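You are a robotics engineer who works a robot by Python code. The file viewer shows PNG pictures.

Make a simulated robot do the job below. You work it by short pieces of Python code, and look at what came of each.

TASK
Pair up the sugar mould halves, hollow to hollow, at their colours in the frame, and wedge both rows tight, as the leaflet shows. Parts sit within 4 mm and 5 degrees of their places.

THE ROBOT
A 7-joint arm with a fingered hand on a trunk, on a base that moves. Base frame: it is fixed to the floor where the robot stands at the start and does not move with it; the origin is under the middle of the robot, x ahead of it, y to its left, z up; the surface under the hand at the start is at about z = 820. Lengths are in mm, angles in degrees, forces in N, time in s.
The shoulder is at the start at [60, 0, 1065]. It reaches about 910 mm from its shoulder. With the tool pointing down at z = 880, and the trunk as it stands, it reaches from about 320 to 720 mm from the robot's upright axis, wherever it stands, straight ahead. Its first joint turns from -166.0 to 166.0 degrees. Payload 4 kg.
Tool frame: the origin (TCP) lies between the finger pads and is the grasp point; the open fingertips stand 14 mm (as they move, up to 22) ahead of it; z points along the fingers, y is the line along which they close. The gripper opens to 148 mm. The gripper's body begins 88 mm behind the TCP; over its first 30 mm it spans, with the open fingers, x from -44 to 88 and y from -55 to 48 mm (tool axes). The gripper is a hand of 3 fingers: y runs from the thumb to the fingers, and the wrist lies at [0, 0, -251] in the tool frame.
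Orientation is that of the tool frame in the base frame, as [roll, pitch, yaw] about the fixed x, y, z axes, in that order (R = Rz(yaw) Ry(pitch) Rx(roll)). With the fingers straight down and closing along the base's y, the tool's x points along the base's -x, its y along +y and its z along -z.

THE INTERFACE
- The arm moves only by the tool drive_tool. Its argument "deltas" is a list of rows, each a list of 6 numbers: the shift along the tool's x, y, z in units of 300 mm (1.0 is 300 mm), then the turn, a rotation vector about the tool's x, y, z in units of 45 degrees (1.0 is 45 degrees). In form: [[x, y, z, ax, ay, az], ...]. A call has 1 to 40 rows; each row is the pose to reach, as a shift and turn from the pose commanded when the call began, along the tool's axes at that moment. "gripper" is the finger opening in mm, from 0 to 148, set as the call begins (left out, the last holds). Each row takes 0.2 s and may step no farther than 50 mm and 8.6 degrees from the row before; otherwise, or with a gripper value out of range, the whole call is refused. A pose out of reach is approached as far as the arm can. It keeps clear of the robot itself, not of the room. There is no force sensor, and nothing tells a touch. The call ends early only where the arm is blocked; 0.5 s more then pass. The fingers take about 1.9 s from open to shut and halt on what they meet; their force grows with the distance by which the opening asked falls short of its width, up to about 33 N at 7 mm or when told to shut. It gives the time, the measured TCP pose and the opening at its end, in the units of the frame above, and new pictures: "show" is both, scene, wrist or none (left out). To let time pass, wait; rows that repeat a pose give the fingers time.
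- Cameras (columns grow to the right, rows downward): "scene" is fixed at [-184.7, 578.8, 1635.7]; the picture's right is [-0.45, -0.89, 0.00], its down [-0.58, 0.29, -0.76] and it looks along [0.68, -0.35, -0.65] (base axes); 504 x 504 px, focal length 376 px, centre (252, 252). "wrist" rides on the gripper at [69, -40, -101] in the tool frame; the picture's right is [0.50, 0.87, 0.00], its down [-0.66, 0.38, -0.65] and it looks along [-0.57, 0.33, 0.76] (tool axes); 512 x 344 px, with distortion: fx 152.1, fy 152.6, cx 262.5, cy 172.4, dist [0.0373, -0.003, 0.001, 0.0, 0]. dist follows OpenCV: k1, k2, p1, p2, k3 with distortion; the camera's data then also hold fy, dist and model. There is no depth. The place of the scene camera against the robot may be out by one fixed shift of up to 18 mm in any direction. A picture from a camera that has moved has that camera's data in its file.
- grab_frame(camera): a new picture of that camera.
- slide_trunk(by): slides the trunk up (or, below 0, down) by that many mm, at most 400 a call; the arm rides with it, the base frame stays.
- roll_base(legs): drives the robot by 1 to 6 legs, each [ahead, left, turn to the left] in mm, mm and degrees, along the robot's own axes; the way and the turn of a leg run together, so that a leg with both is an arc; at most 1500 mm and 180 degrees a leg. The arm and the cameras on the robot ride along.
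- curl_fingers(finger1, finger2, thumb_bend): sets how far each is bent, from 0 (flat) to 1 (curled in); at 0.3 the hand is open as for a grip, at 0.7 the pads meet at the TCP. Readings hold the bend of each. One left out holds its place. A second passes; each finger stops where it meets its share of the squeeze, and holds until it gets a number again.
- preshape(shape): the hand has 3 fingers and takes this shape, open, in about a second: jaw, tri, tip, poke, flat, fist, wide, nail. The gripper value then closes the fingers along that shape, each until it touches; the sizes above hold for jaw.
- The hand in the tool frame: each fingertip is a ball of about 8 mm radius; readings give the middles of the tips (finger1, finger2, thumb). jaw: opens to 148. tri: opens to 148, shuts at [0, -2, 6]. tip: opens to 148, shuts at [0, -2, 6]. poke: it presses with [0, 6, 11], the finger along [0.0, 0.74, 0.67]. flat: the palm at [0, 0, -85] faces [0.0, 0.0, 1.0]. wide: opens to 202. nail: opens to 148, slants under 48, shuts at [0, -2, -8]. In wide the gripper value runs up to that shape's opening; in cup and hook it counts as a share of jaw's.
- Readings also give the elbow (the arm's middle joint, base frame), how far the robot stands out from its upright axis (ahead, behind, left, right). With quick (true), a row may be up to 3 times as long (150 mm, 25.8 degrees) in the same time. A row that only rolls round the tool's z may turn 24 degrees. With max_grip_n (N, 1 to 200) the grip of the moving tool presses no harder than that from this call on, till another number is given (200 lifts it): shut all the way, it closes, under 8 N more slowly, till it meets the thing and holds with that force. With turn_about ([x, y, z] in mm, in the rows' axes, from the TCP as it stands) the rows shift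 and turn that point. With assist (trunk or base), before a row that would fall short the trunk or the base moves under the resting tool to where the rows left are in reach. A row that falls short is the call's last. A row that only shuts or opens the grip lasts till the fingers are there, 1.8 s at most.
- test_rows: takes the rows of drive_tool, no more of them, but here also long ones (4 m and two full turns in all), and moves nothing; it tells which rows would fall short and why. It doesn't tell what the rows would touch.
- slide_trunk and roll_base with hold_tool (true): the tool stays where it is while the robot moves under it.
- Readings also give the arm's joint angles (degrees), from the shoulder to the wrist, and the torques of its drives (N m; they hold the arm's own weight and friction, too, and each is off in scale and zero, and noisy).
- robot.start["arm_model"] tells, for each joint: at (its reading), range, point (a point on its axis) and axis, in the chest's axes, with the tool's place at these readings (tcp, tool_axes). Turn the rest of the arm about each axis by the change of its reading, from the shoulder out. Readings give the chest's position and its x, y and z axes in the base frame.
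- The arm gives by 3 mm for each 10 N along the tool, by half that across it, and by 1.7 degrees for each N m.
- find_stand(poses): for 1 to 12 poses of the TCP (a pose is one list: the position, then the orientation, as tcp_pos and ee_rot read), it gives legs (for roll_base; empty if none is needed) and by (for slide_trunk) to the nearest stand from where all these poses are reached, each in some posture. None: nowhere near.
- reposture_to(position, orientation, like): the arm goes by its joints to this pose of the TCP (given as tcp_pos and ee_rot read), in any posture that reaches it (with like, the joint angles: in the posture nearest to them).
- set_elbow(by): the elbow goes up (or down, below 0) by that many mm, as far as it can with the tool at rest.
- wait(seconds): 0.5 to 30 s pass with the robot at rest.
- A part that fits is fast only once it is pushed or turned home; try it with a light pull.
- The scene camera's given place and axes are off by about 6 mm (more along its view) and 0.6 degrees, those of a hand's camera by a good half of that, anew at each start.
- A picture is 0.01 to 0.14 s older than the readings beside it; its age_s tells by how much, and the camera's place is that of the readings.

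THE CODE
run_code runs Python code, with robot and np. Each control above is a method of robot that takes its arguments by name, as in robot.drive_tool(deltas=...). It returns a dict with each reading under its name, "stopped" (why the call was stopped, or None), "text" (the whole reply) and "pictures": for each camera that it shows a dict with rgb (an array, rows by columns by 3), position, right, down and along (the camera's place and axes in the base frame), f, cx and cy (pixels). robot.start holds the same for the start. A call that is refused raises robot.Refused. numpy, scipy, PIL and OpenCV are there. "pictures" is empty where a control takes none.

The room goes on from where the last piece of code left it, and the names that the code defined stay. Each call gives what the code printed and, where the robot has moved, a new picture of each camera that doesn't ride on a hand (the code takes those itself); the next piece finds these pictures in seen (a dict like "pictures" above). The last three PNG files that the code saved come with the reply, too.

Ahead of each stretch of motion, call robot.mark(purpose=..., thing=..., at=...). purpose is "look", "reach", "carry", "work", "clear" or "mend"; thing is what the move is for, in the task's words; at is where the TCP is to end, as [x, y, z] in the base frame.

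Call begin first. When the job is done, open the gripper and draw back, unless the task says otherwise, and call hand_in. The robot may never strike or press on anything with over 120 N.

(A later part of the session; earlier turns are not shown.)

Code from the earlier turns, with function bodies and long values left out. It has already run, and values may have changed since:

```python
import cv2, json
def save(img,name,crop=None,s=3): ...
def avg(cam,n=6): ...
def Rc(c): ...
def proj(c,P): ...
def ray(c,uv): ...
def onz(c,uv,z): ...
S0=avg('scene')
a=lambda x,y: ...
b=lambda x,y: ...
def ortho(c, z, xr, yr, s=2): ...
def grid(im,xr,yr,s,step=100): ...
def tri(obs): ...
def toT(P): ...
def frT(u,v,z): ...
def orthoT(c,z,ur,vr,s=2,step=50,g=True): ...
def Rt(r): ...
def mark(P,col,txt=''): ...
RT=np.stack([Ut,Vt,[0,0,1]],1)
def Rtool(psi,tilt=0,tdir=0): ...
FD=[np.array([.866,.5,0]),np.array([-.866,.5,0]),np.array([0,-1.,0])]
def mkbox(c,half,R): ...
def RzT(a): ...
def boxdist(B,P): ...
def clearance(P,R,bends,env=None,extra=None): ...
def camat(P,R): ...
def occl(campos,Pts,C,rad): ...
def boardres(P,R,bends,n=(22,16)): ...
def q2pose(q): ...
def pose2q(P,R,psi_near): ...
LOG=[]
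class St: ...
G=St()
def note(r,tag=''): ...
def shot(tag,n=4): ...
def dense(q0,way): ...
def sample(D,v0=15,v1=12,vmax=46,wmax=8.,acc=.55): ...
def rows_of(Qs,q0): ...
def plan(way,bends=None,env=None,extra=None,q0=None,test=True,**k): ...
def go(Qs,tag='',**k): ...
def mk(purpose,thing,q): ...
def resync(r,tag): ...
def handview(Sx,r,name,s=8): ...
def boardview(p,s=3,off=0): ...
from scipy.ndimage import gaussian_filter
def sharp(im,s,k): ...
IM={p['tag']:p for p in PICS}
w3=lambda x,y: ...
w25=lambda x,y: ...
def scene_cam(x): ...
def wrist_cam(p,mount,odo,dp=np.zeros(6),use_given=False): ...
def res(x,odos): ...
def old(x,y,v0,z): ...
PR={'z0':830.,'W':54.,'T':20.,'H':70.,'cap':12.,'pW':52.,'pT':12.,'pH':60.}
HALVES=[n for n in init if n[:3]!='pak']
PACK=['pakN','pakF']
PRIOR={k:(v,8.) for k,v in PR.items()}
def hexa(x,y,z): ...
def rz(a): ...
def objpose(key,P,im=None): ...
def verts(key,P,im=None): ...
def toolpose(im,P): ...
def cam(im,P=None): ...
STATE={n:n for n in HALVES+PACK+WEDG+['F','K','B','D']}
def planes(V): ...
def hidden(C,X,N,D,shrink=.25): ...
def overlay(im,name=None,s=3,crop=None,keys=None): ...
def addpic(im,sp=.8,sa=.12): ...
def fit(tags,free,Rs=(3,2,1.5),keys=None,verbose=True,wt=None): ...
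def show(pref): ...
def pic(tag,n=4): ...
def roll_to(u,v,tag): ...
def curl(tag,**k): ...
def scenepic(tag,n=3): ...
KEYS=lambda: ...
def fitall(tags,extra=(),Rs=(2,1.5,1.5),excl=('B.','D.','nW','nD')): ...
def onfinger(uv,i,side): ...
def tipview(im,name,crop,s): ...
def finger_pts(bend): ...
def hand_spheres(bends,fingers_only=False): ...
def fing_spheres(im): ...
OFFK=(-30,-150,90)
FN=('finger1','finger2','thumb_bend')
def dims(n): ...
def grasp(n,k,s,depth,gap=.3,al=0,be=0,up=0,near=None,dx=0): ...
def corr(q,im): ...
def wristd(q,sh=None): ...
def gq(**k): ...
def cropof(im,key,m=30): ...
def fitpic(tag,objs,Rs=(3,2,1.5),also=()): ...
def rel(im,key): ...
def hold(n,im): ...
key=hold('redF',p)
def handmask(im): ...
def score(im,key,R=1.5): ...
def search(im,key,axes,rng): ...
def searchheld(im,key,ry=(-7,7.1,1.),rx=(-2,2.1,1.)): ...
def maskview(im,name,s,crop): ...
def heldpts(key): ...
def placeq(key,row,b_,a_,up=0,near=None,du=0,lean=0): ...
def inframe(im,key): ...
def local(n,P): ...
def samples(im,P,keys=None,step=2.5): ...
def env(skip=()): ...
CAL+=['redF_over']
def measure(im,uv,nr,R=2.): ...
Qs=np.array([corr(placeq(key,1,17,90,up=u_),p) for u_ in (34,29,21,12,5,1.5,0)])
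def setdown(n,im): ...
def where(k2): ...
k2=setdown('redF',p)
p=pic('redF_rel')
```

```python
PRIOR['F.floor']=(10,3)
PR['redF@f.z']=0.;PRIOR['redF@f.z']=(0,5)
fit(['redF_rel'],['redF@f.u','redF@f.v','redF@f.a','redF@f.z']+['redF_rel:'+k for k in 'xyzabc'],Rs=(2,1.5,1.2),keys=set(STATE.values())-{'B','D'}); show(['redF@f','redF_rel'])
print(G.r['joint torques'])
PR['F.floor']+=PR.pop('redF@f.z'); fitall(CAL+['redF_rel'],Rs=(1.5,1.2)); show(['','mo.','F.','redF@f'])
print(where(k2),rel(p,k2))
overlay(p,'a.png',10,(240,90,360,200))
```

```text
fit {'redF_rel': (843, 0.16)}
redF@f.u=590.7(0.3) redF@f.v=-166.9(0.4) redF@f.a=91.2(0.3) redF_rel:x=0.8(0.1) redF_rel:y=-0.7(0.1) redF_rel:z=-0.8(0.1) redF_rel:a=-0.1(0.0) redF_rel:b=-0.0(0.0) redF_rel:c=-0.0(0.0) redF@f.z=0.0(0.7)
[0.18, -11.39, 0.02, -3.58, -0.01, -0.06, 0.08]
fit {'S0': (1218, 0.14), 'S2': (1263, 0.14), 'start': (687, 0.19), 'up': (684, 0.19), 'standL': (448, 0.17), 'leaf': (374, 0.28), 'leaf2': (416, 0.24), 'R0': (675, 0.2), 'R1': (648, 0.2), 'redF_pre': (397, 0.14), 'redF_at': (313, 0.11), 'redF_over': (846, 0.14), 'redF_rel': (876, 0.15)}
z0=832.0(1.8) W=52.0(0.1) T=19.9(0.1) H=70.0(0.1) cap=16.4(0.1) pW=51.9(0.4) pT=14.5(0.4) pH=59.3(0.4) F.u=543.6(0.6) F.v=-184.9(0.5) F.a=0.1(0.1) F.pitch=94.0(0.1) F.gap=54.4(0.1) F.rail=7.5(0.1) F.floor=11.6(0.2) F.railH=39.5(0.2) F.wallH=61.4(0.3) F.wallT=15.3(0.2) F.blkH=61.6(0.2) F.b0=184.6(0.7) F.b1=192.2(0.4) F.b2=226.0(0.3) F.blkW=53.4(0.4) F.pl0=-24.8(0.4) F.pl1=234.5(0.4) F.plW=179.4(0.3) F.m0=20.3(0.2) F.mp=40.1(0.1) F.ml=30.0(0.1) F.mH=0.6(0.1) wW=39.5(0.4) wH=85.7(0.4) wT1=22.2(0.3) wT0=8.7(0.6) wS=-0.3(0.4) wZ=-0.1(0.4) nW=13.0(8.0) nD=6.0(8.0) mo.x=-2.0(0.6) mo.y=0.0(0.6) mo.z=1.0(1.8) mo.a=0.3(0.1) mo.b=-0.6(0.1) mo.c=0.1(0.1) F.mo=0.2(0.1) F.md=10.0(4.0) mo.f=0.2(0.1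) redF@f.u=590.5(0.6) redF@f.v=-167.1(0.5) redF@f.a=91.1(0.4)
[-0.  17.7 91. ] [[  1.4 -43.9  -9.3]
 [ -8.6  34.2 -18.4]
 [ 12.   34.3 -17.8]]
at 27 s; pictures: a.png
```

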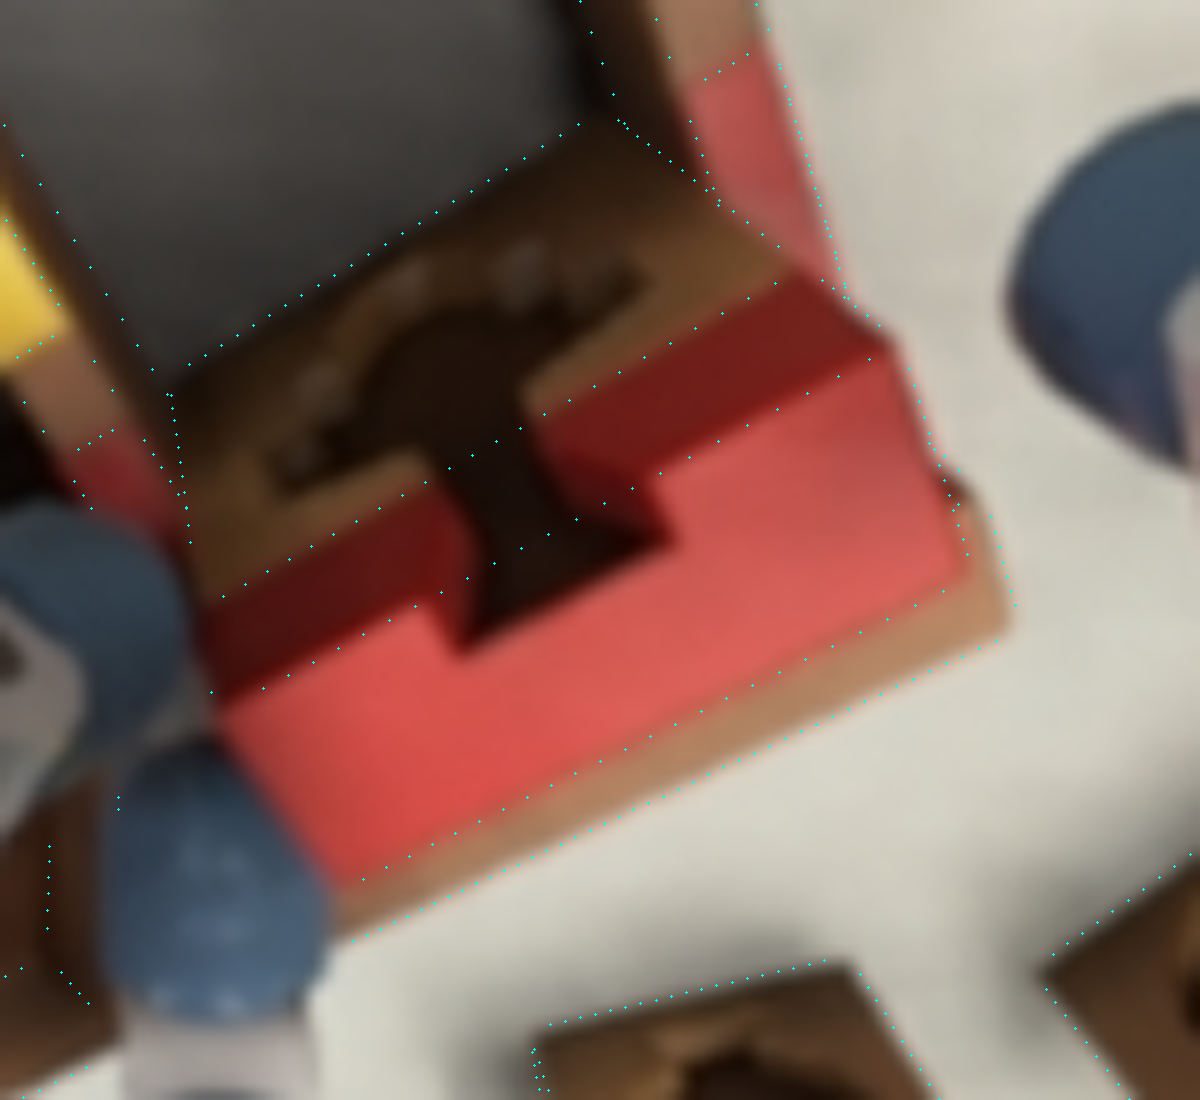

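```python
PRIOR['F.floor']=(11.7,.3); CAL+=['redF_rel']
REF=['S0','S2','R0']
COL={'red':'red','yel':'yellow','grn':'green','blu':'blue','whi':'white','ora':'orange','pur':'purple','pnk':'pink'}
def thing(n): return COL[n[:3]]+' mould half' if n in HALVES else 'packer' if n in PACK else 'wedge'
def singledir(q,k): a_=np.radians(q[3]+OFFK[k]); return np.array([np.cos(a_),np.sin(a_),0,0,0,0])
UP=np.array([0,0,1.,0,0,0])
def retreat(h=32): return [(G.q-2.5*singledir(G.q,G.lastk)+6*UP,3),(G.q-3*singledir(G.q,G.lastk)+h*UP,18)]
def approach(way,dry=False,**k):
    n=G.job['n']; Qs=plan(way,env=env(),**k)
    if dry: return Qs
    mk('reach',thing(n),gq()); go(Qs,n+' pre',max_grip_n=G.force); p=pic(n+'_pre'); fitpic(n+'_pre',[n],also=REF); print(rel(p,n)); return p
def descend(p,gap=-.3):
    n=G.job['n']
    Qs=plan([(corr(gq(gap=3.2,up=8),p),6),(corr(gq(gap=gap),p),0)],env=env(),v0=12,v1=5,test=False)
    go(Qs,n+' down'); p=pic(n+'_at'); fitpic(n+'_at',[n],also=[n+'_pre']+REF); r=rel(p,n); print(r); return p,r
def close(p,b=.5):
    n=G.job['n']; k=G.job['k']; curl('close',**{f:(b if i==k else .7) for i,f in enumerate(FN)}); G.lastk=k
    key=hold(n,p); p2=pic(n+'_held')
    for c in 'xyzabc': PR[n+'_held:'+c]=PR[n+'_at:'+c]
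    STATE_D=p2['state'].pop('D'); searchheld(p2,key); fitpic(n+'_held',[key],Rs=(2,1.5,1.2)); print(rel(p2,key))
    o,Ro=objpose(key,PR,p2); print('bottom',toT(o)[0],'lean',np.degrees(RT.T@Ro[:,2])[:2]); return p2,key
G.lastk=0; G.force=12
G.job=dict(n='redN',k=0,s=1,depth=10,al=0,be=0)
qpre=gq(gap=3.2,up=35); print(qpre)
w=retreat(40)+[(qpre+[-15,8,10,4,0,0],15),(qpre,0)]
p=approach(w,v0=8)
overlay(p,'a.png',4,(150,30,420,240))
```

```text
[ 664.9 -215.9  933.     3.5    0.     0. ]
7 rows; clear {'F13': 0.9, 'redF': 2.5, 'F1': 11.4, 'F15': 18.4, 'redN': 20.2}
every row is in reach
redN pre t 29.1 stop None meas [ 663.8 -216.4  936.5    3.5   -0.1   -0. ] err [-1.1 -0.6  3.5  0.  -0.1 -0. ] q [-12.7, 33.4, -20.2, 106.1, 16.0, 43.4, 69.6] chest z 1136.4
fit {'redN_pre': (908, 0.16), 'S0': (1202, 0.15), 'S2': (1245, 0.15), 'R0': (673, 0.21)}
redN.u=694.6(0.1) redN.v=-230.8(0.1) redN.a=-116.7(0.3) redN_pre:x=-0.4(0.1) redN_pre:y=-0.6(0.1) redN_pre:z=-0.1(0.1) redN_pre:a=-0.0(0.0) redN_pre:b=-0.0(0.0) redN_pre:c=-0.0(0.0)
[[  0.1  39.   28. ]
 [ 11.1 -39.4  27.6]
 [ -9.5 -39.8  27.4]]
at 29 s; pictures: scene, a.png
```

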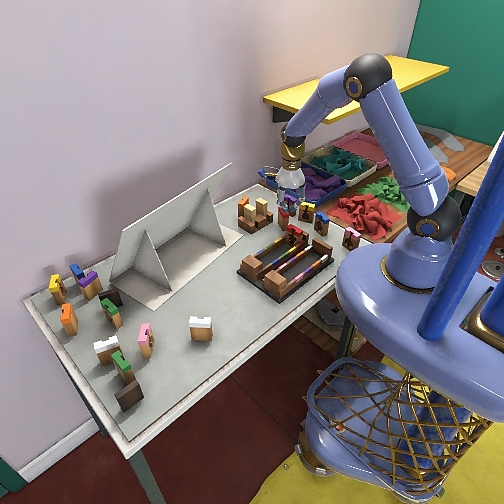

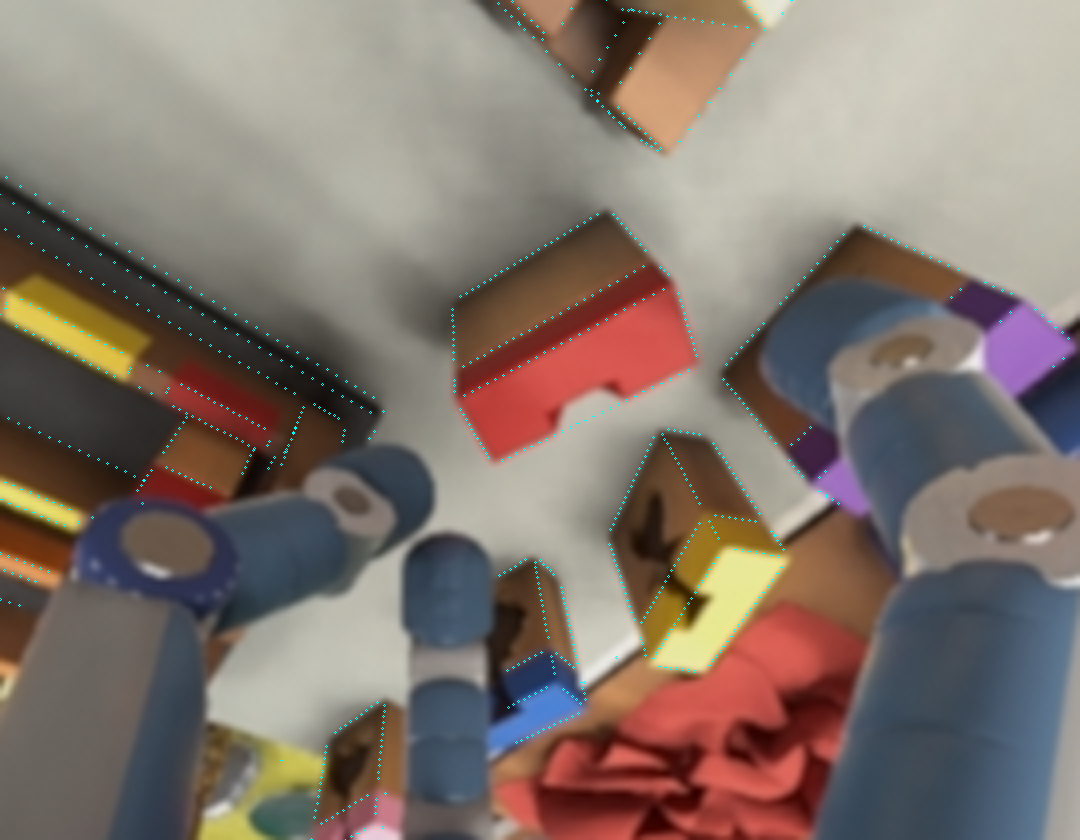

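```python
def descend(p,gap=-1.):
    n=G.job['n']
    Qs=plan([(corr(gq(gap=2.2,up=8),p),6),(corr(gq(gap=gap),p),0)],env=env(),v0=12,v1=5,test=False)
    go(Qs,n+' down'); p=pic(n+'_at'); fitpic(n+'_at',[n],also=[n+'_pre']+REF); r=rel(p,n); print(r.round(1).tolist())
    k=G.job['k']; pr=np.delete(r,k,0).mean(0); G.ok=abs(pr[0])<1.6 and abs(r[k,0])<3 and -1<abs(pr[1])-dims(n)[1]/2-8<3 and abs(-pr[2]-G.job['depth'])<2.5
    return p,r
p,r=descend(p)
if G.ok:
    p,key=close(p)
overlay(p,'a.png',4,(150,30,420,240))
```

```text
4 rows; clear {'redN': 0.3, 'K0': 23.1, 'F13': 28.3, 'wdgR': 31.7, 'purR': 36.4}
redN down t 30.3 stop None meas [ 668.9 -216.5  896.3    3.6   -0.1   -0. ] err [-0.6  0.7  1.8  0.3 -0.2 -0. ] q [-11.1, 38.5, -18.3, 105.5, 18.1, 38.9, 68.0] chest z 1136.5
fit {'redN_at': (829, 0.17), 'redN_pre': (909, 0.16), 'S0': (1202, 0.15), 'S2': (1245, 0.15), 'R0': (672, 0.21)}
redN.u=694.6(0.1) redN.v=-230.7(0.1) redN.a=-116.7(0.2) redN_at:x=-0.2(0.1) redN_at:y=-0.5(0.1) redN_at:z=0.6(0.1) redN_at:a=-0.0(0.0) redN_at:b=-0.1(0.0) redN_at:c=-0.1(0.0)
[[-2.2, 44.0, -11.5], [8.8, -34.4, -11.9], [-11.7, -34.8, -12.1]]
close t 31.6 stop None meas [ 669.  -216.7  896.     3.5   -0.1   -0. ] err [-0.6  0.5  1.5  0.2 -0.2 -0. ] q [-11.1, 38.6, -18.3, 105.5, 18.1, 38.8, 67.9] chest z 1136.4
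  bend [0.42, 0.7, 0.7] tips [[51.8, 29.9, 7.4], [-6.6, 3.8, 5.4], [-0.1, -8.3, 5.5]] open 49.5
search 0.73 (np.float64(-1.0), np.float64(0.0))
fit {'redN_held': (809, 0.18)}
redN@h.x=23.4(0.3) redN@h.y=15.2(0.4) redN@h.z=-5.2(0.6) redN@h.a=0.2(0.3) redN@h.b=0.1(0.4) redN@h.c=0.5(0.5) redN_held:x=-0.2(0.1) redN_held:y=-0.6(0.1) redN_held:z=0.6(0.1) redN_held:a=-0.0(0.0) redN_held:b=-0.1(0.0) redN_held:c=0.0(0.0)
[[ -1.9  31.9 -12.6]
 [  5.6 -31.6 -10.6]
 [ -8.2 -32.2 -10.7]]
bottom [ 693.9 -230.3  831.8] lean [-0.1 -0.2]
at 32 s; pictures: scene, a.png
```

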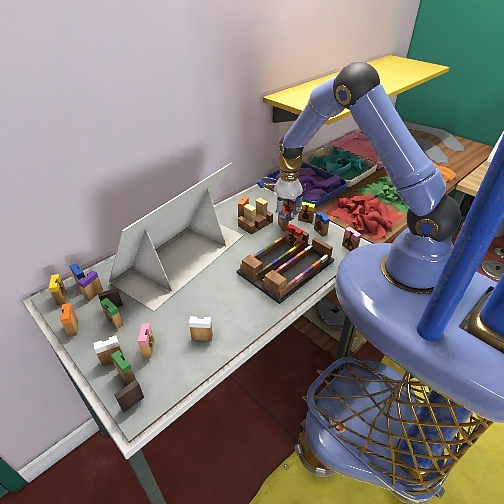

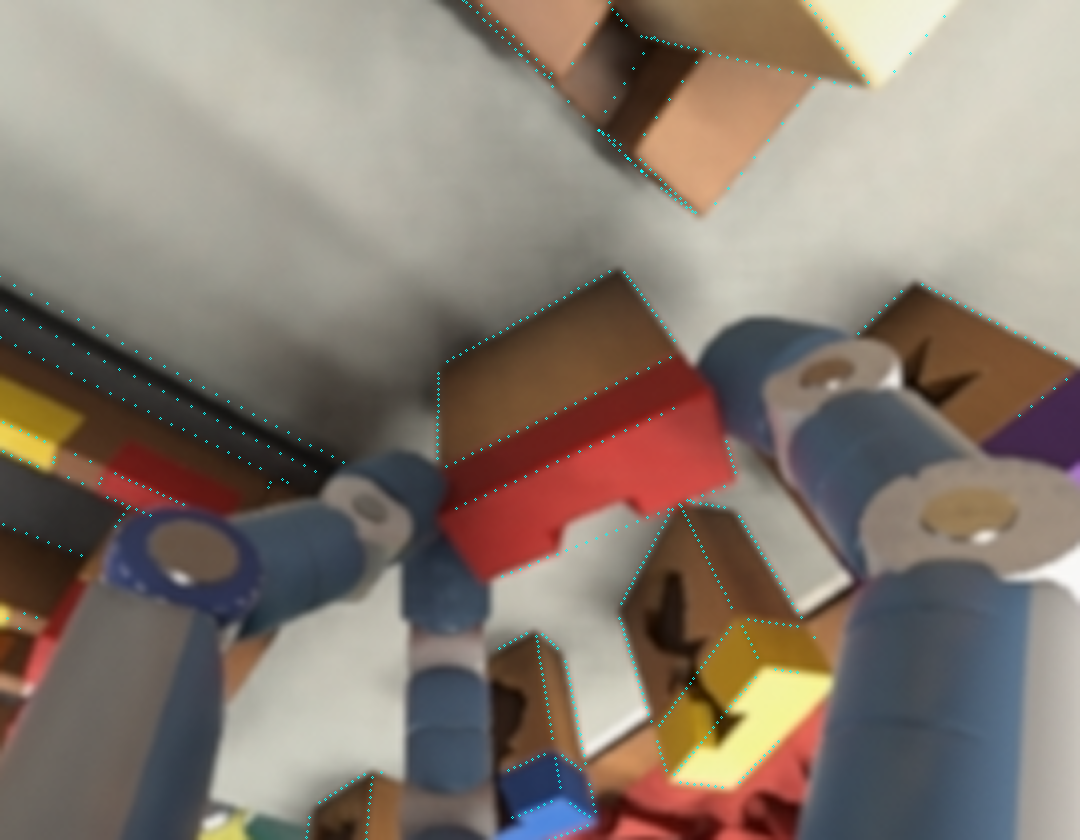

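```python
def railup(): return PR['F.railH']-PR['F.floor']
def pq(b_,up,**k): return placeq(G.key,G.row,b_,G.head,up=up,**k)
def fitheld(tag,also=(),objs=()):
    p=pic(tag); fitpic(tag,[G.key]+list(objs),Rs=(2.5,1.5,1.2),also=also); return p,inframe(p,G.key)
def carry(key,row,b_,head,bfinal,via=None,hi=None,dry=False,up=14,psi=None,lift=None):
    G.key,G.row,G.head=key,row,head; n=key.split('@')[0]; last=IM[n+'_held']; off=corr(np.zeros(6),last)
    qp=pq(b_,railup()+up,near=psi); q0=G.q-off; hi=hi or q0[2]+105
    d=qp-q0; L=np.hypot(*d[:2])
    a1=q0+(lift if lift is not None else 0); a1[2]=hi; a2=qp.copy(); a2[2]=max(hi,qp[2]+30)
    way=[(a1,45)]+[(np.array(v_,float),60) for v_ in (via or [])]+[(a2,45),(qp,0)]
    way=[(q_+off,r_) for q_,r_ in way]; print(qp)
    Qs=plan(way,env=env(),extra=heldpts(key),v0=10)
    if dry: return Qs
    mk('carry',thing(n),pq(bfinal,0,near=psi)); go(Qs,n+' carry'); return fitheld(n+'_over')
def centre(p,b_):
    n=G.key.split('@')[0]; q1=corr(pq(b_,railup()+8),p); q2=corr(pq(b_,railup()+2),p)
    go(np.array([G.q+(q1-G.q)*.5,q1,q2]),n+' centre'); return fitheld(n+'_over2',also=[n+'_over'])
p,bt=carry(key,1,52,-90,30)
overlay(p,'a.png',4,(150,30,420,240))
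```

```text
[ 562.6 -131.8  950.3   30.9   -0.    -0.3]
9 rows; clear {'table': 3.7, 'redF': 9.6, 'F15': 12.0, 'F20': 12.0, 'K0': 17.9}
every row is in reach
redN carry t 33.9 stop None meas [ 562.5 -130.6  949.3   30.8    0.1   -0.2] err [-0.1  1.6  1.1  0.2  0.   0. ] q [-23.0, 18.7, -14.9, 127.1, 7.9, 34.9, 60.8] chest z 1136.5
fit {'redN_over': (824, 0.14)}
redN@h.x=23.9(0.3) redN@h.y=15.5(0.5) redN@h.z=-5.9(0.7) redN@h.a=0.5(0.4) redN@h.b=-0.2(0.4) redN@h.c=-0.5(0.4) redN_over:x=0.5(0.1) redN_over:y=-0.9(0.1) redN_over:z=-0.1(0.1) redN_over:a=-0.0(0.1) redN_over:b=-0.0(0.0) redN_over:c=-0.0(0.0)
redN@h bottom [ 1.2 52.7 41.6] top [  1.6  52.5 111.6] heading -89.0
at 34 s; pictures: scene, a.png
```

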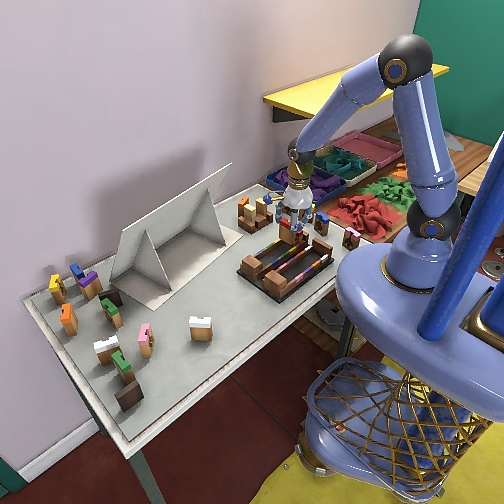

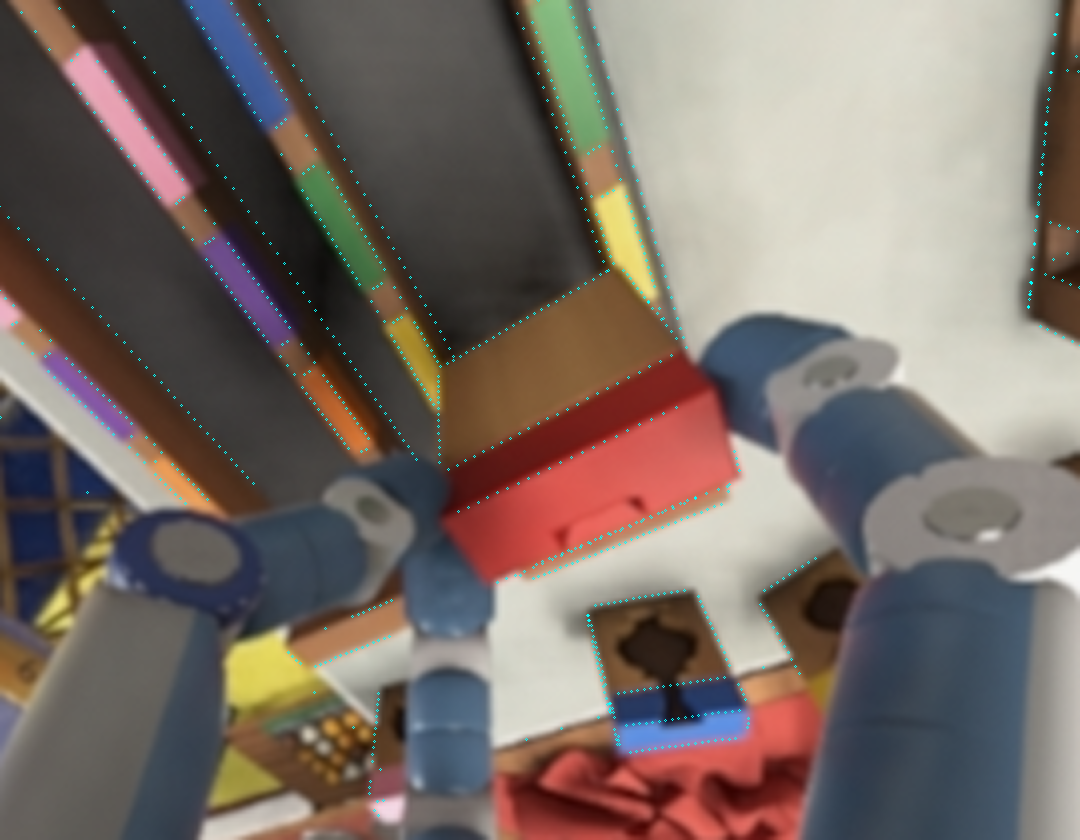

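```python
def lower(p,b0,b1,b2):
    """down at b0 to b1, then along the row to b2 just over the floor, then set down"""
    n=G.key.split('@')[0]; r=railup()
    pts=[(b0,r+.5),(b0,r-4),(b0,r-12),((b0+b1)/2,7),(b1,2.5)]
    m=max(1,int(np.ceil(abs(b1-b2)/3.5))); pts+=[(b1+(b2-b1)*(i+1)/m,1.2 if i<m-1 else .6) for i in range(m)]+[(b2,-.4)]
    go(np.array([corr(pq(b_,u_),p) for b_,u_ in pts]),n+' lower'); p,bt=fitheld(n+'_down'); print(rel(p,G.key).round(1).tolist(),G.r['joint torques']); return p,bt
p,bt=centre(p,43)
if abs(bt[0])<1.3:
    p,bt=lower(p,43,40,29.5)
overlay(p,'a.png',5,(170,50,400,220))
```

```text
redN centre t 34.9 stop None meas [ 562.4 -140.4  939.    29.8    0.5   -0.7] err [ 1.2  0.7  2.7  0.1  0.1 -0.4] q [-22.0, 19.9, -15.1, 128.2, 8.4, 32.4, 60.1] chest z 1136.4
fit {'redN_over2': (844, 0.14), 'redN_over': (823, 0.14)}
redN@h.x=23.9(0.2) redN@h.y=15.3(0.4) redN@h.z=-6.1(0.5) redN@h.a=0.4(0.2) redN@h.b=-0.2(0.3) redN@h.c=-0.6(0.3) redN_over2:x=-0.6(0.1) redN_over2:y=-0.6(0.1) redN_over2:z=-1.2(0.1) redN_over2:a=0.1(0.1) redN_over2:b=0.2(0.0) redN_over2:c=0.0(0.0)
redN@h bottom [ 0.4 42.7 30.6] top [  0.3  43.  100.6] heading -89.9
redN lower t 37.0 stop None meas [ 560.8 -153.6  907.3   30.     0.6   -0.5] err [-0.1  1.   1.9  0.4  0.3 -0.3] q [-18.2, 24.2, -13.3, 129.4, 10.9, 26.8, 55.7] chest z 1136.5
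fit {'redN_down': (802, 0.16)}
redN@h.x=24.2(0.2) redN@h.y=14.2(0.5) redN@h.z=-7.4(0.8) redN@h.a=0.1(0.5) redN@h.b=0.8(0.7) redN@h.c=-1.1(0.6) redN_down:x=0.3(0.1) redN_down:y=-0.4(0.1) redN_down:z=0.1(0.1) redN_down:a=-0.1(0.0) redN_down:b=0.1(0.0) redN_down:c=-0.1(0.0)
redN@h bottom [ 0.6 30.9  1.6] top [-0.8 30.8 71.6] heading -89.3
[[-0.9, 33.0, -16.1], [7.3, -32.2, -12.8], [-6.4, -32.1, -11.8]] [0.16, -11.58, -0.73, -2.95, -0.14, 0.1, 0.12]
at 37 s; pictures: scene, a.png
```

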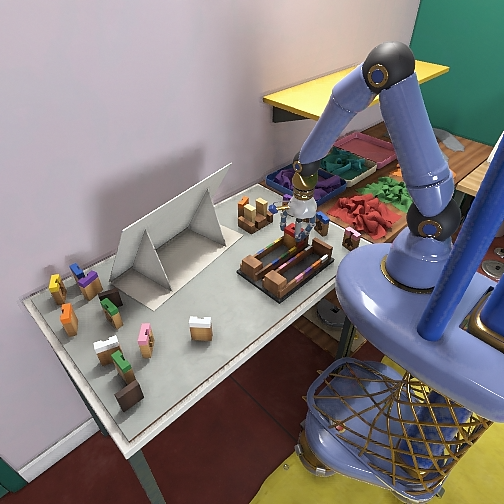

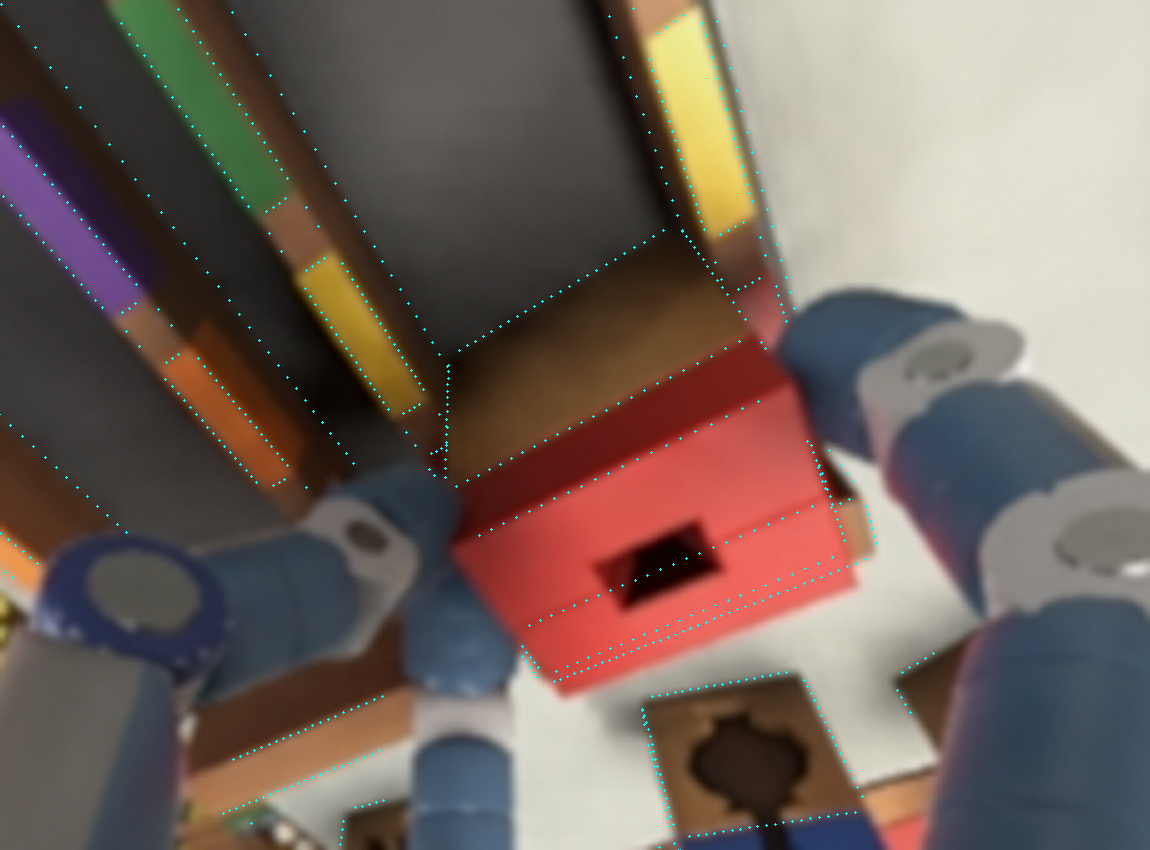

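```python
ROWS={1:['redF'],-1:[]}
def setb(k2,b_):
    x=where(k2); PR[k2+'.v']+=b_-x[1]; PRIOR[k2+'.v']=(PR[k2+'.v'],2)
def release(p,single=.35,pair=.685):
    n=G.key.split('@')[0]; k=G.lastk
    mk('clear',thing(n),G.q+[-3,0,40,0,0,0])
    curl('open',**{f:(single if i==k else pair) for i,f in enumerate(FN)})
    k2=setdown(n,p); L=ROWS[G.row]; lim=where(k2)[1]-dims(n)[0]/2
    for m in L[::-1]:
        km=STATE[m]
        if where(km)[1]+dims(m)[0]/2>lim: setb(km,lim-dims(m)[0]/2)
        lim=where(km)[1]-dims(m)[0]/2
    L.append(n); p=pic(n+'_rel'); p['state'].pop('D'); ks=[STATE[m] for m in L[-3:]]
    fit([n+'_rel'],[n+'_rel:'+c for c in 'xyzabc']+[k_+'.'+c for k_ in ks for c in 'uva'],Rs=(2.5,1.5,1.2),keys=set(STATE.values())-{'B','D'})
    print({m:where(STATE[m]).round(1).tolist() for m in L},rel(p,k2).round(1).tolist()); return p
CAL.remove('redF_rel')
p=release(p)
overlay(p,'a.png',5,(170,50,400,220))
G.job=dict(n='yelR',k=0,s=-1,depth=10,al=0,be=0); qpre=gq(gap=2.2,up=35); print(qpre,PR['yelR.a'])
print({k:round(v,1) for k,v in sorted(clearance(*q2pose(gq()),G.r['bend'],env()).items(),key=lambda x:x[1])[:4]})
```

```text
open t 38.0 stop None meas [ 560.3 -153.9  907.3   29.8    0.2   -0.2] err [-0.6  0.7  1.9  0.2 -0.1 -0.1] q [-17.6, 24.3, -13.0, 129.2, 11.3, 27.2, 55.1] chest z 1136.4
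  bend [0.35, 0.68, 0.68] tips [[62.7, 36.3, 6.5], [-10.1, 6.3, 6.6], [0.0, -12.3, 6.0]] open 63.8
fit {'redN_rel': (847, 0.15)}
{'redF': [-0.5, 10.0, 89.9], 'redN': [-0.1, 30.3, -89.9]} [[-0.1, 43.2, -13.0], [9.8, -34.9, -13.3], [-11.4, -35.4, -12.8]]
[ 631.3 -330.   933.    52.5    0.     0. ] 112.53064868438788
{'purR': -6.9, 'yelR': 2.1, 'bluR': 2.3, 'shelf': 14.8}
at 38 s; pictures: scene, a.png
```

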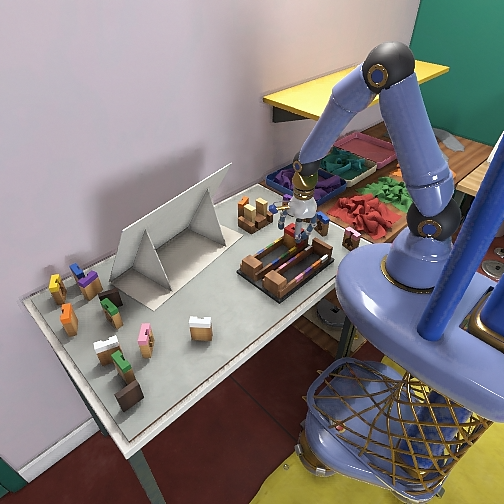

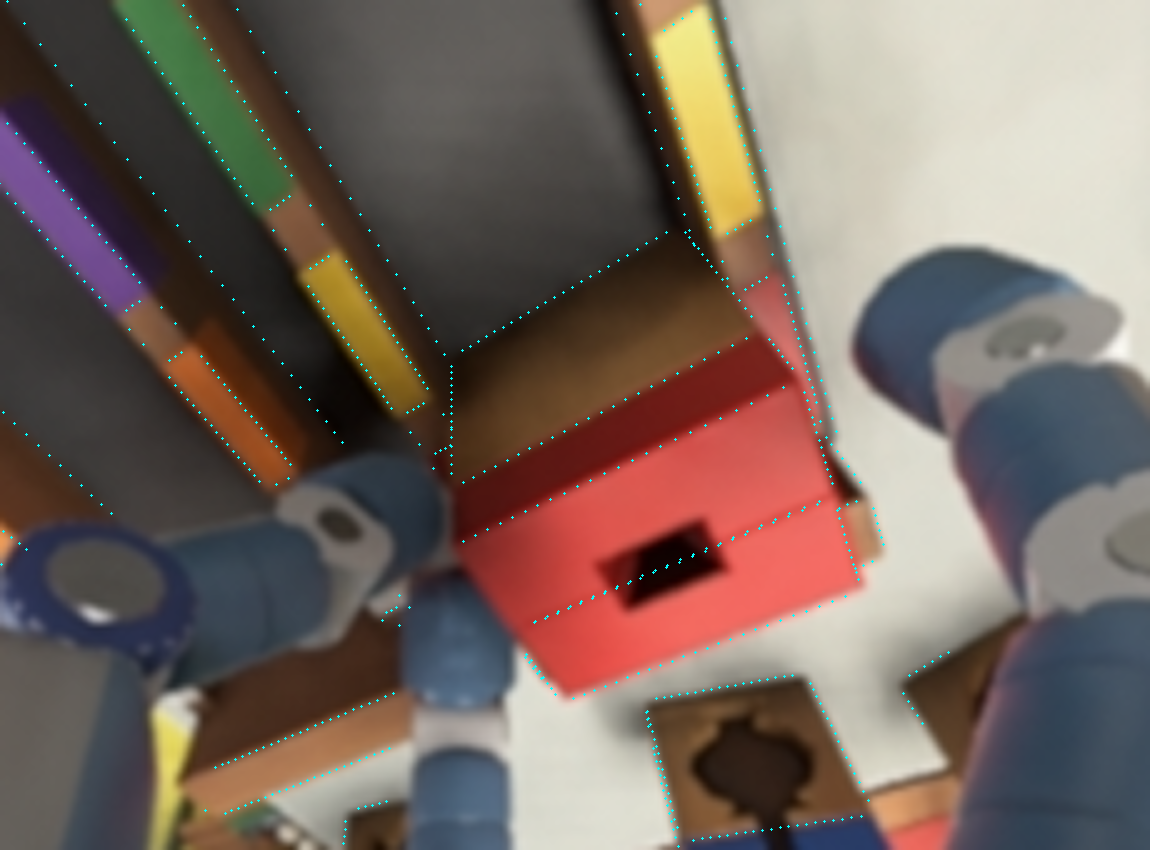

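```python
c=cam(S0)
for z in (1160,1170,1180): print(z,toT(onz(c,np.array([(790,293),(988,360)])/3,z)))
for z in (1140,1150,1160): print('bracket',z,toT(onz(c,np.array([(820,366),(820,318)])/3,z)))
print('R0 lower edge',[toT(onz(cam(IM['R0']),[w3(1283,700),w3(1530,560)],z)).round().tolist() for z in (1160,1170,1180)])
def top(d,n=4): return {k:round(v,1) for k,v in sorted(d.items(),key=lambda x:x[1])[:n]}
for s in (-1,1):
  for al in (-8,0,8):
    bends=[.37,.685,.685]; q=grasp('yelR',0,s,8+max(0,al*1.1),gap=0,al=al); print(s,al,q[3].round(),top(clearance(*q2pose(q),bends,env(['yelR']))))
def graspA(n,k,sx,depth,up=0,tu=0,tv=0,near=None,dy=0):
    """three-finger grip across the thickness; single finger k on the part's sx*x face"""
    o,Ro=objpose(STATE[n],PR); T_,W_,H_=dims(n); psi=PR[STATE[n]+'.a']+(0 if sx>0 else 180)-OFFK[k]; r=(T_+16)/1.5
    R=Rtool(psi,np.hypot(tu,tv),np.degrees(np.arctan2(tv,tu)))
    return pose2q(o+Ro@np.array([0,dy,H_-depth+up])-R@(FD[k]*r/4+[0,0,6.]),R,G.q[3] if near is None else near)
for bn in (.55,.57):
    q=graspA('yelR',1,-1,12); print(q,top(clearance(*q2pose(q),[bn]*3,env())))
```

```text
1160 [[1004.7 -439.7 1160. ]
 [ 699.3 -439.9 1160. ]]
1170 [[ 983.7 -418.  1170. ]
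 [ 684.6 -418.2 1170. ]]
1180 [[ 962.7 -396.3 1180. ]
 [ 670.  -396.4 1180. ]]
bracket 1140 [[ 851.7 -332.7 1140. ]
 [ 956.7 -444.4 1140. ]]
bracket 1150 [[ 834.6 -314.  1150. ]
 [ 937.5 -423.5 1150. ]]
bracket 1160 [[ 817.5 -295.3 1160. ]
 [ 918.3 -402.5 1160. ]]
R0 lower edge [[[787.0, -438.0, 1160.0], [853.0, -426.0, 1160.0]], [[798.0, -413.0, 1170.0], [856.0, -402.0, 1170.0]], [[809.0, -387.0, 1180.0], [859.0, -378.0, 1180.0]]]
-1 -8 53.0 {'purR': -5.6, 'bluR': 5.7, 'shelf': 17.6, 'table': 43.8}
-1 0 53.0 {'purR': -4.0, 'bluR': 4.2, 'shelf': 14.8, 'table': 54.0}
-1 8 53.0 {'purR': -2.5, 'bluR': -1.9, 'shelf': 29.4, 'table': 45.0}
1 -8 -127.0 {'purR': -3.6, 'bluR': 13.6, 'shelf': 14.6, 'table': 43.8}
1 0 -127.0 {'purR': -5.1, 'bluR': 14.2, 'shelf': 26.7, 'table': 54.0}
1 8 -127.0 {'purR': -9.5, 'bluR': 14.9, 'shelf': 40.5, 'table': 45.0}
[ 658.7 -312.2  896.    82.5    0.     0. ] {'bluR': -2.3, 'yelR': 6.9, 'purR': 21.3, 'shelf': 21.7}
[ 658.7 -312.2  896.    82.5    0.     0. ] {'bluR': 1.1, 'yelR': 4.3, 'purR': 21.2, 'shelf': 21.7}
at 38 s; pictures: none, as the robot has not moved
```

```python
_env3=env
def env(skip=()):
    E=_env3(skip); E['shelf']=mkbox(frT(835,-810,1130),[160,400,50],RT); return E
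G.job=dict(n='yelR',k=1,sx=-1,depth=10,dy=-1.2)
def gq(**k):
    j={**G.job,**k}
    if 'sx' in j: j.pop('gap',None); return graspA(**j)
    return grasp(**j)
print(top(clearance(*q2pose(gq()),[.578]*3,env())))
go(plan(retreat(38),env=env(),v0=8,v1=30,test=False),'retreat')
qpre=gq(up=35)
Qs=plan([(qpre+[-10,15,14,-8,0,0],25),(qpre,0)],env=env(),bends=[.35,.58,.58],v0=25)
mk('reach',thing('yelR'),gq()); go(Qs,'yelR pre',gripper=46,max_grip_n=G.force); print(G.r['bend'],G.r['fingertips'])
p=pic('yelR_pre'); fitpic('yelR_pre',['yelR'],also=REF); print(rel(p,'yelR'))
overlay(p,'a.png',4,(130,30,400,240))
```

```text
{'yelR': 3.4, 'bluR': 3.9, 'purR': 20.6, 'shelf': 47.4}
3 rows; clear {'redF': 2.3, 'redN': 2.5, 'F13': 11.6, 'F1': 18.4, 'F15': 23.7}
retreat t 39.0 stop None meas [ 558.1 -154.6  946.8   29.8    0.2   -0.1] err [ 0.2 -0.   3.4  0.2 -0.2 -0. ] q [-19.7, 18.2, -15.3, 128.8, 8.3, 33.6, 57.7] chest z 1136.4
7 rows; clear {'redF': 16.8, 'redN': 17.2, 'yelR': 19.4, 'bluR': 24.4, 'F13': 36.5}
every row is in reach
yelR pre t 40.9 stop None meas [ 658.5 -312.4  937.7   82.5   -0.2    0. ] err [-1.3 -0.7  4.7 -0.  -0.2  0. ] q [11.7, 33.5, -4.3, 103.1, 3.3, 43.6, -11.0] chest z 1136.4
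[0.57, 0.57, 0.57] [[27.2, 16.5, 5.7], [-27.4, 16.6, 6.3], [0.7, -30.8, 6.3]]
fit {'yelR_pre': (420, 0.2), 'S0': (1171, 0.15), 'S2': (1214, 0.15), 'R0': (629, 0.21)}
yelR.u=661.0(0.2) yelR.v=-317.8(0.2) yelR.a=112.2(0.5) yelR_pre:x=0.9(0.1) yelR_pre:y=0.3(0.1) yelR_pre:z=-1.4(0.1) yelR_pre:a=-0.0(0.1) yelR_pre:b=-0.0(0.1) yelR_pre:c=0.0(0.0)
[[ 21.1 -29.5  28.6]
 [-26.4  -2.6  28. ]
 [ 21.4  24.8  28.1]]
at 41 s; pictures: scene, a.png
```

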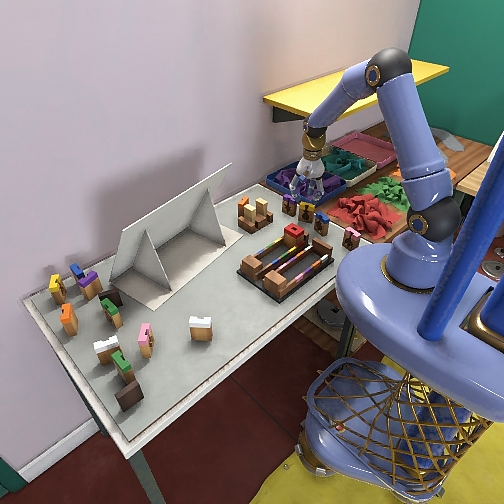

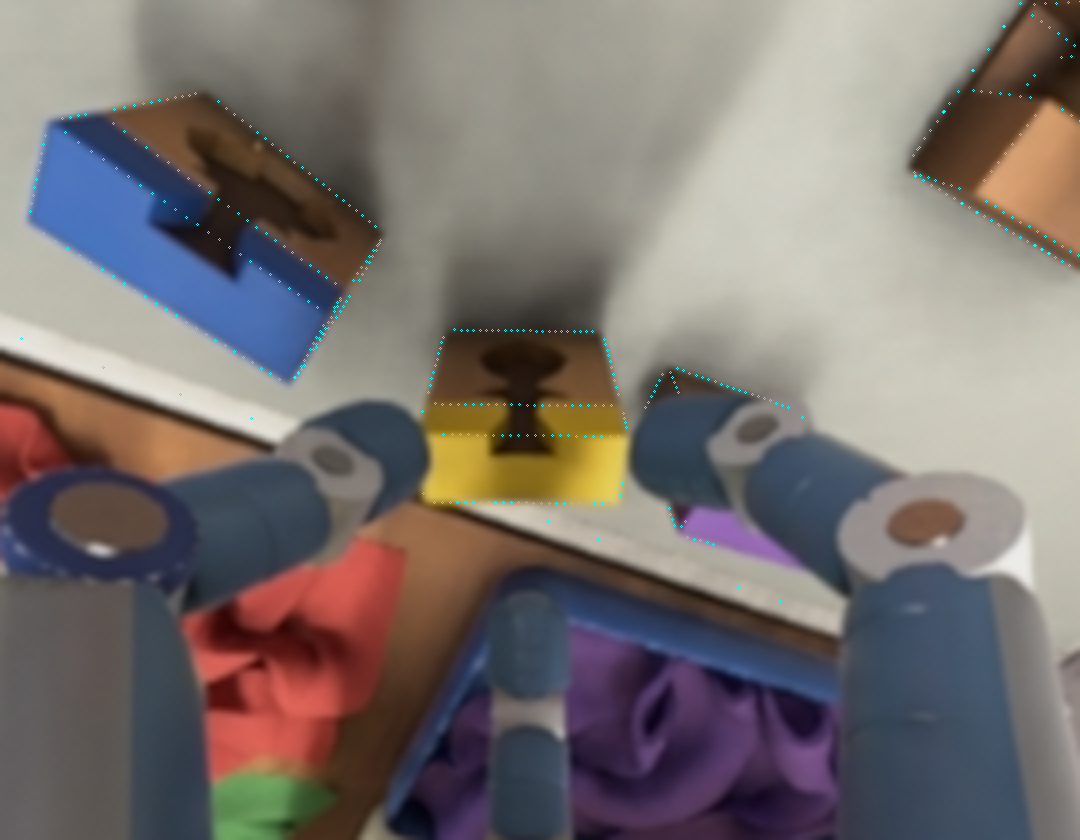

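```python
G.job['depth']=9.3; G.job['dy']=-.8; n='yelR'
Qs=plan([(corr(gq(up=14),p),4),(corr(gq(),p),0)],env=env(),v0=12,v1=5,test=False)
go(Qs,n+' down'); p=pic(n+'_at'); fitpic(n+'_at',[n],also=[n+'_pre']+REF); r=rel(p,n); print(r)
def closeA(p,pair=.62):
    n=G.job['n']; k=G.job['k']; curl('close',**{f:(.7 if i==k else pair) for i,f in enumerate(FN)}); G.lastk=k
    key=hold(n,p); p2=pic(n+'_held')
    for c in 'xyzabc': PR[n+'_held:'+c]=PR[n+'_at:'+c]
    p2['state'].pop('D'); searchheld(p2,key,(-2,2.1,1),(-5,5.1,1)); fitpic(n+'_held',[key],Rs=(2,1.5,1.2)); print(rel(p2,key))
    o,Ro=objpose(key,PR,p2); print('bottom',toT(o)[0],'lean',np.degrees(RT.T@Ro[:,2])[:2]); return p2,key
if abs(r[1,1])<3 and 19.5<r[0,0]<23.5: p,key=closeA(p)
overlay(p,'a.png',4,(130,30,400,240))
```

```text
4 rows; clear {'bluR': 0.9, 'yelR': 4.7, 'purR': 21.1, 'bins': 46.4, 'shelf': 47.5}
yelR down t 42.0 stop None meas [ 656.9 -312.2  896.7   82.5   -0.2   -0.1] err [-1.9 -0.5  1.4  0.4 -0.4 -0.1] q [12.0, 37.9, -3.9, 104.1, 3.7, 38.3, -11.2] chest z 1136.5
fit {'yelR_at': (412, 0.16), 'yelR_pre': (419, 0.2), 'S0': (1171, 0.15), 'S2': (1214, 0.15), 'R0': (629, 0.21)}
yelR.u=660.9(0.1) yelR.v=-317.8(0.1) yelR.a=112.1(0.3) yelR_at:x=1.1(0.1) yelR_at:y=0.8(0.1) yelR_at:z=-0.1(0.1) yelR_at:a=0.1(0.1) yelR_at:b=0.0(0.1) yelR_at:c=-0.1(0.0)
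[[ 22.1 -28.5 -11.1]
 [-25.4  -1.6 -11.7]
 [ 22.5  25.7 -11.5]]
close t 43.2 stop None meas [ 656.9 -312.5  897.2   82.5   -0.1   -0.1] err [-1.9 -0.8  1.9  0.4 -0.3 -0.1] q [12.0, 37.8, -3.9, 104.2, 3.7, 38.2, -11.2] chest z 1136.5
  bend [0.62, 0.61, 0.62] tips [[20.0, 11.3, 6.5], [-19.2, 11.3, 9.8], [0.0, -23.0, 5.8]] open 24.5
search 0.38 (np.float64(0.0), np.float64(2.0))
fit {'yelR_held': (379, 0.16)}
yelR@h.x=-4.3(0.4) yelR@h.y=2.0(0.3) yelR@h.z=-5.1(0.5) yelR@h.a=-0.2(0.4) yelR@h.b=-0.6(0.4) yelR@h.c=-1.4(0.6) yelR_held:x=1.0(0.1) yelR_held:y=0.7(0.1) yelR_held:z=-0.2(0.1) yelR_held:a=0.1(0.1) yelR_held:b=0.0(0.1) yelR_held:c=-0.1(0.0)
[[ 16.2 -20.5 -11.4]
 [-17.4  -0.3 -15.1]
 [ 16.7  19.2 -10.6]]
bottom [ 660.7 -317.   832. ] lean [-0.2  0.6]
at 43 s; pictures: scene, a.png
```

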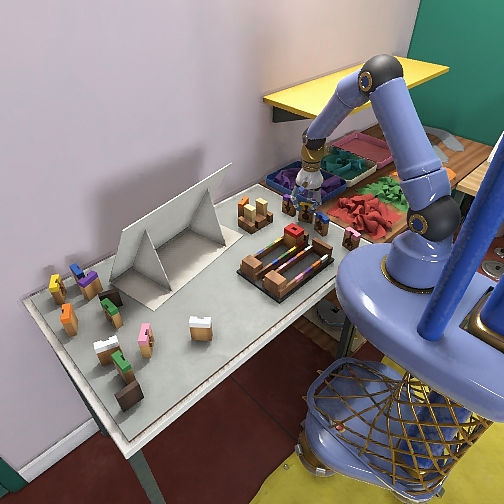

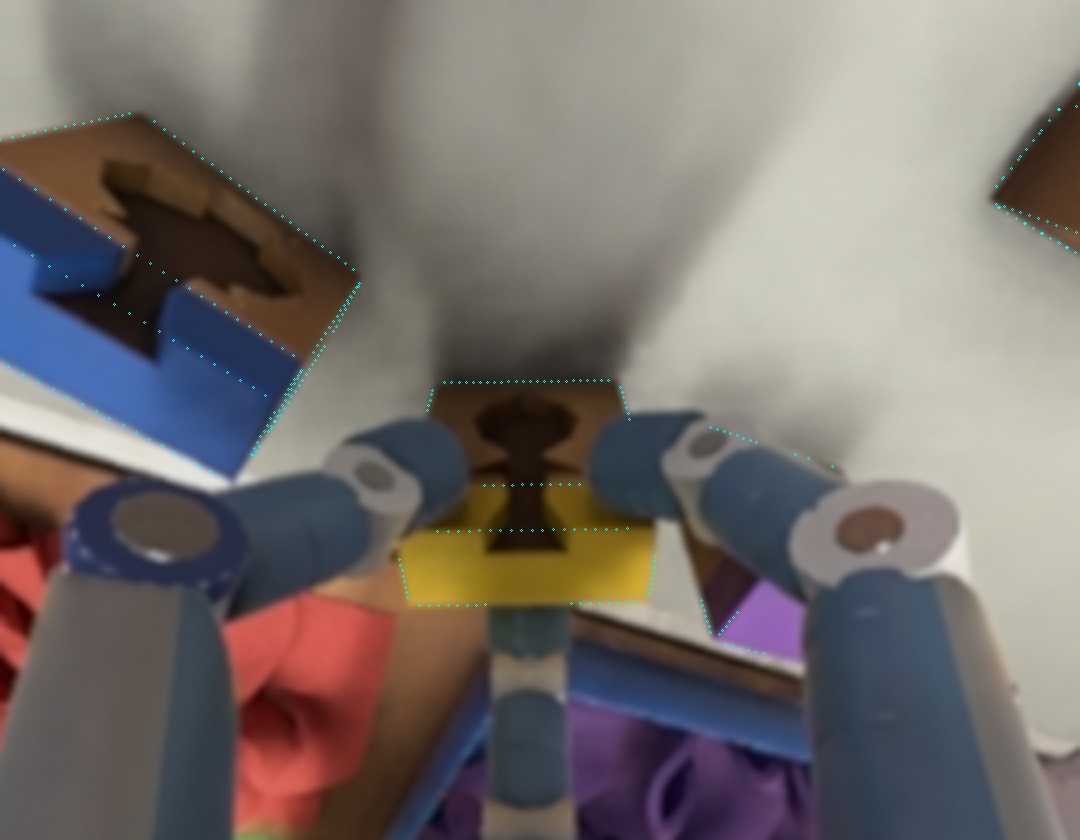

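```python
G.key,G.row,G.head=key,1,90
for b_ in (76,80,84): print(b_,top(clearance(*q2pose(pq(b_,0)),[.59,.585,.59],env())))
p,bt=carry(key,1,82,90,82)
overlay(p,'a.png',4,(130,30,400,240))
```

```text
76 {'redN': -6.8, 'redF': 11.1, 'F20': 23.3, 'F15': 23.5}
80 {'redN': -3.9, 'redF': 14.4, 'F20': 23.3, 'F15': 23.5}
84 {'redN': -0.2, 'redF': 17.6, 'F20': 23.3, 'F15': 23.5}
[590.9 -98.  950.5  59.1  -0.1   0.7]
10 rows; clear {'table': 4.8, 'bluR': 11.3, 'F15': 12.3, 'F20': 12.5, 'redN': 16.3}
every row is in reach
yelR carry t 45.7 stop None meas [ 589.6 -100.7  952.9   58.7    0.     0.6] err [-1.2 -2.7  4.1 -0.1 -0.2 -0.1] q [-15.6, 21.5, -3.1, 120.6, 2.9, 37.7, 41.0] chest z 1136.5
fit {'yelR_over': (748, 0.19)}
yelR@h.x=-4.6(0.6) yelR@h.y=1.3(0.5) yelR@h.z=-5.3(0.7) yelR@h.a=-2.1(0.6) yelR@h.b=1.1(0.7) yelR@h.c=1.8(0.9) yelR_over:x=-0.2(0.1) yelR_over:y=-0.5(0.1) yelR_over:z=-0.6(0.1) yelR_over:a=0.1(0.1) yelR_over:b=-0.0(0.0) yelR_over:c=0.0(0.0)
yelR@h bottom [ 1.6 79.7 44.2] top [ -1.5  79.3 114.1] heading 86.5
at 46 s; pictures: scene, a.png
```

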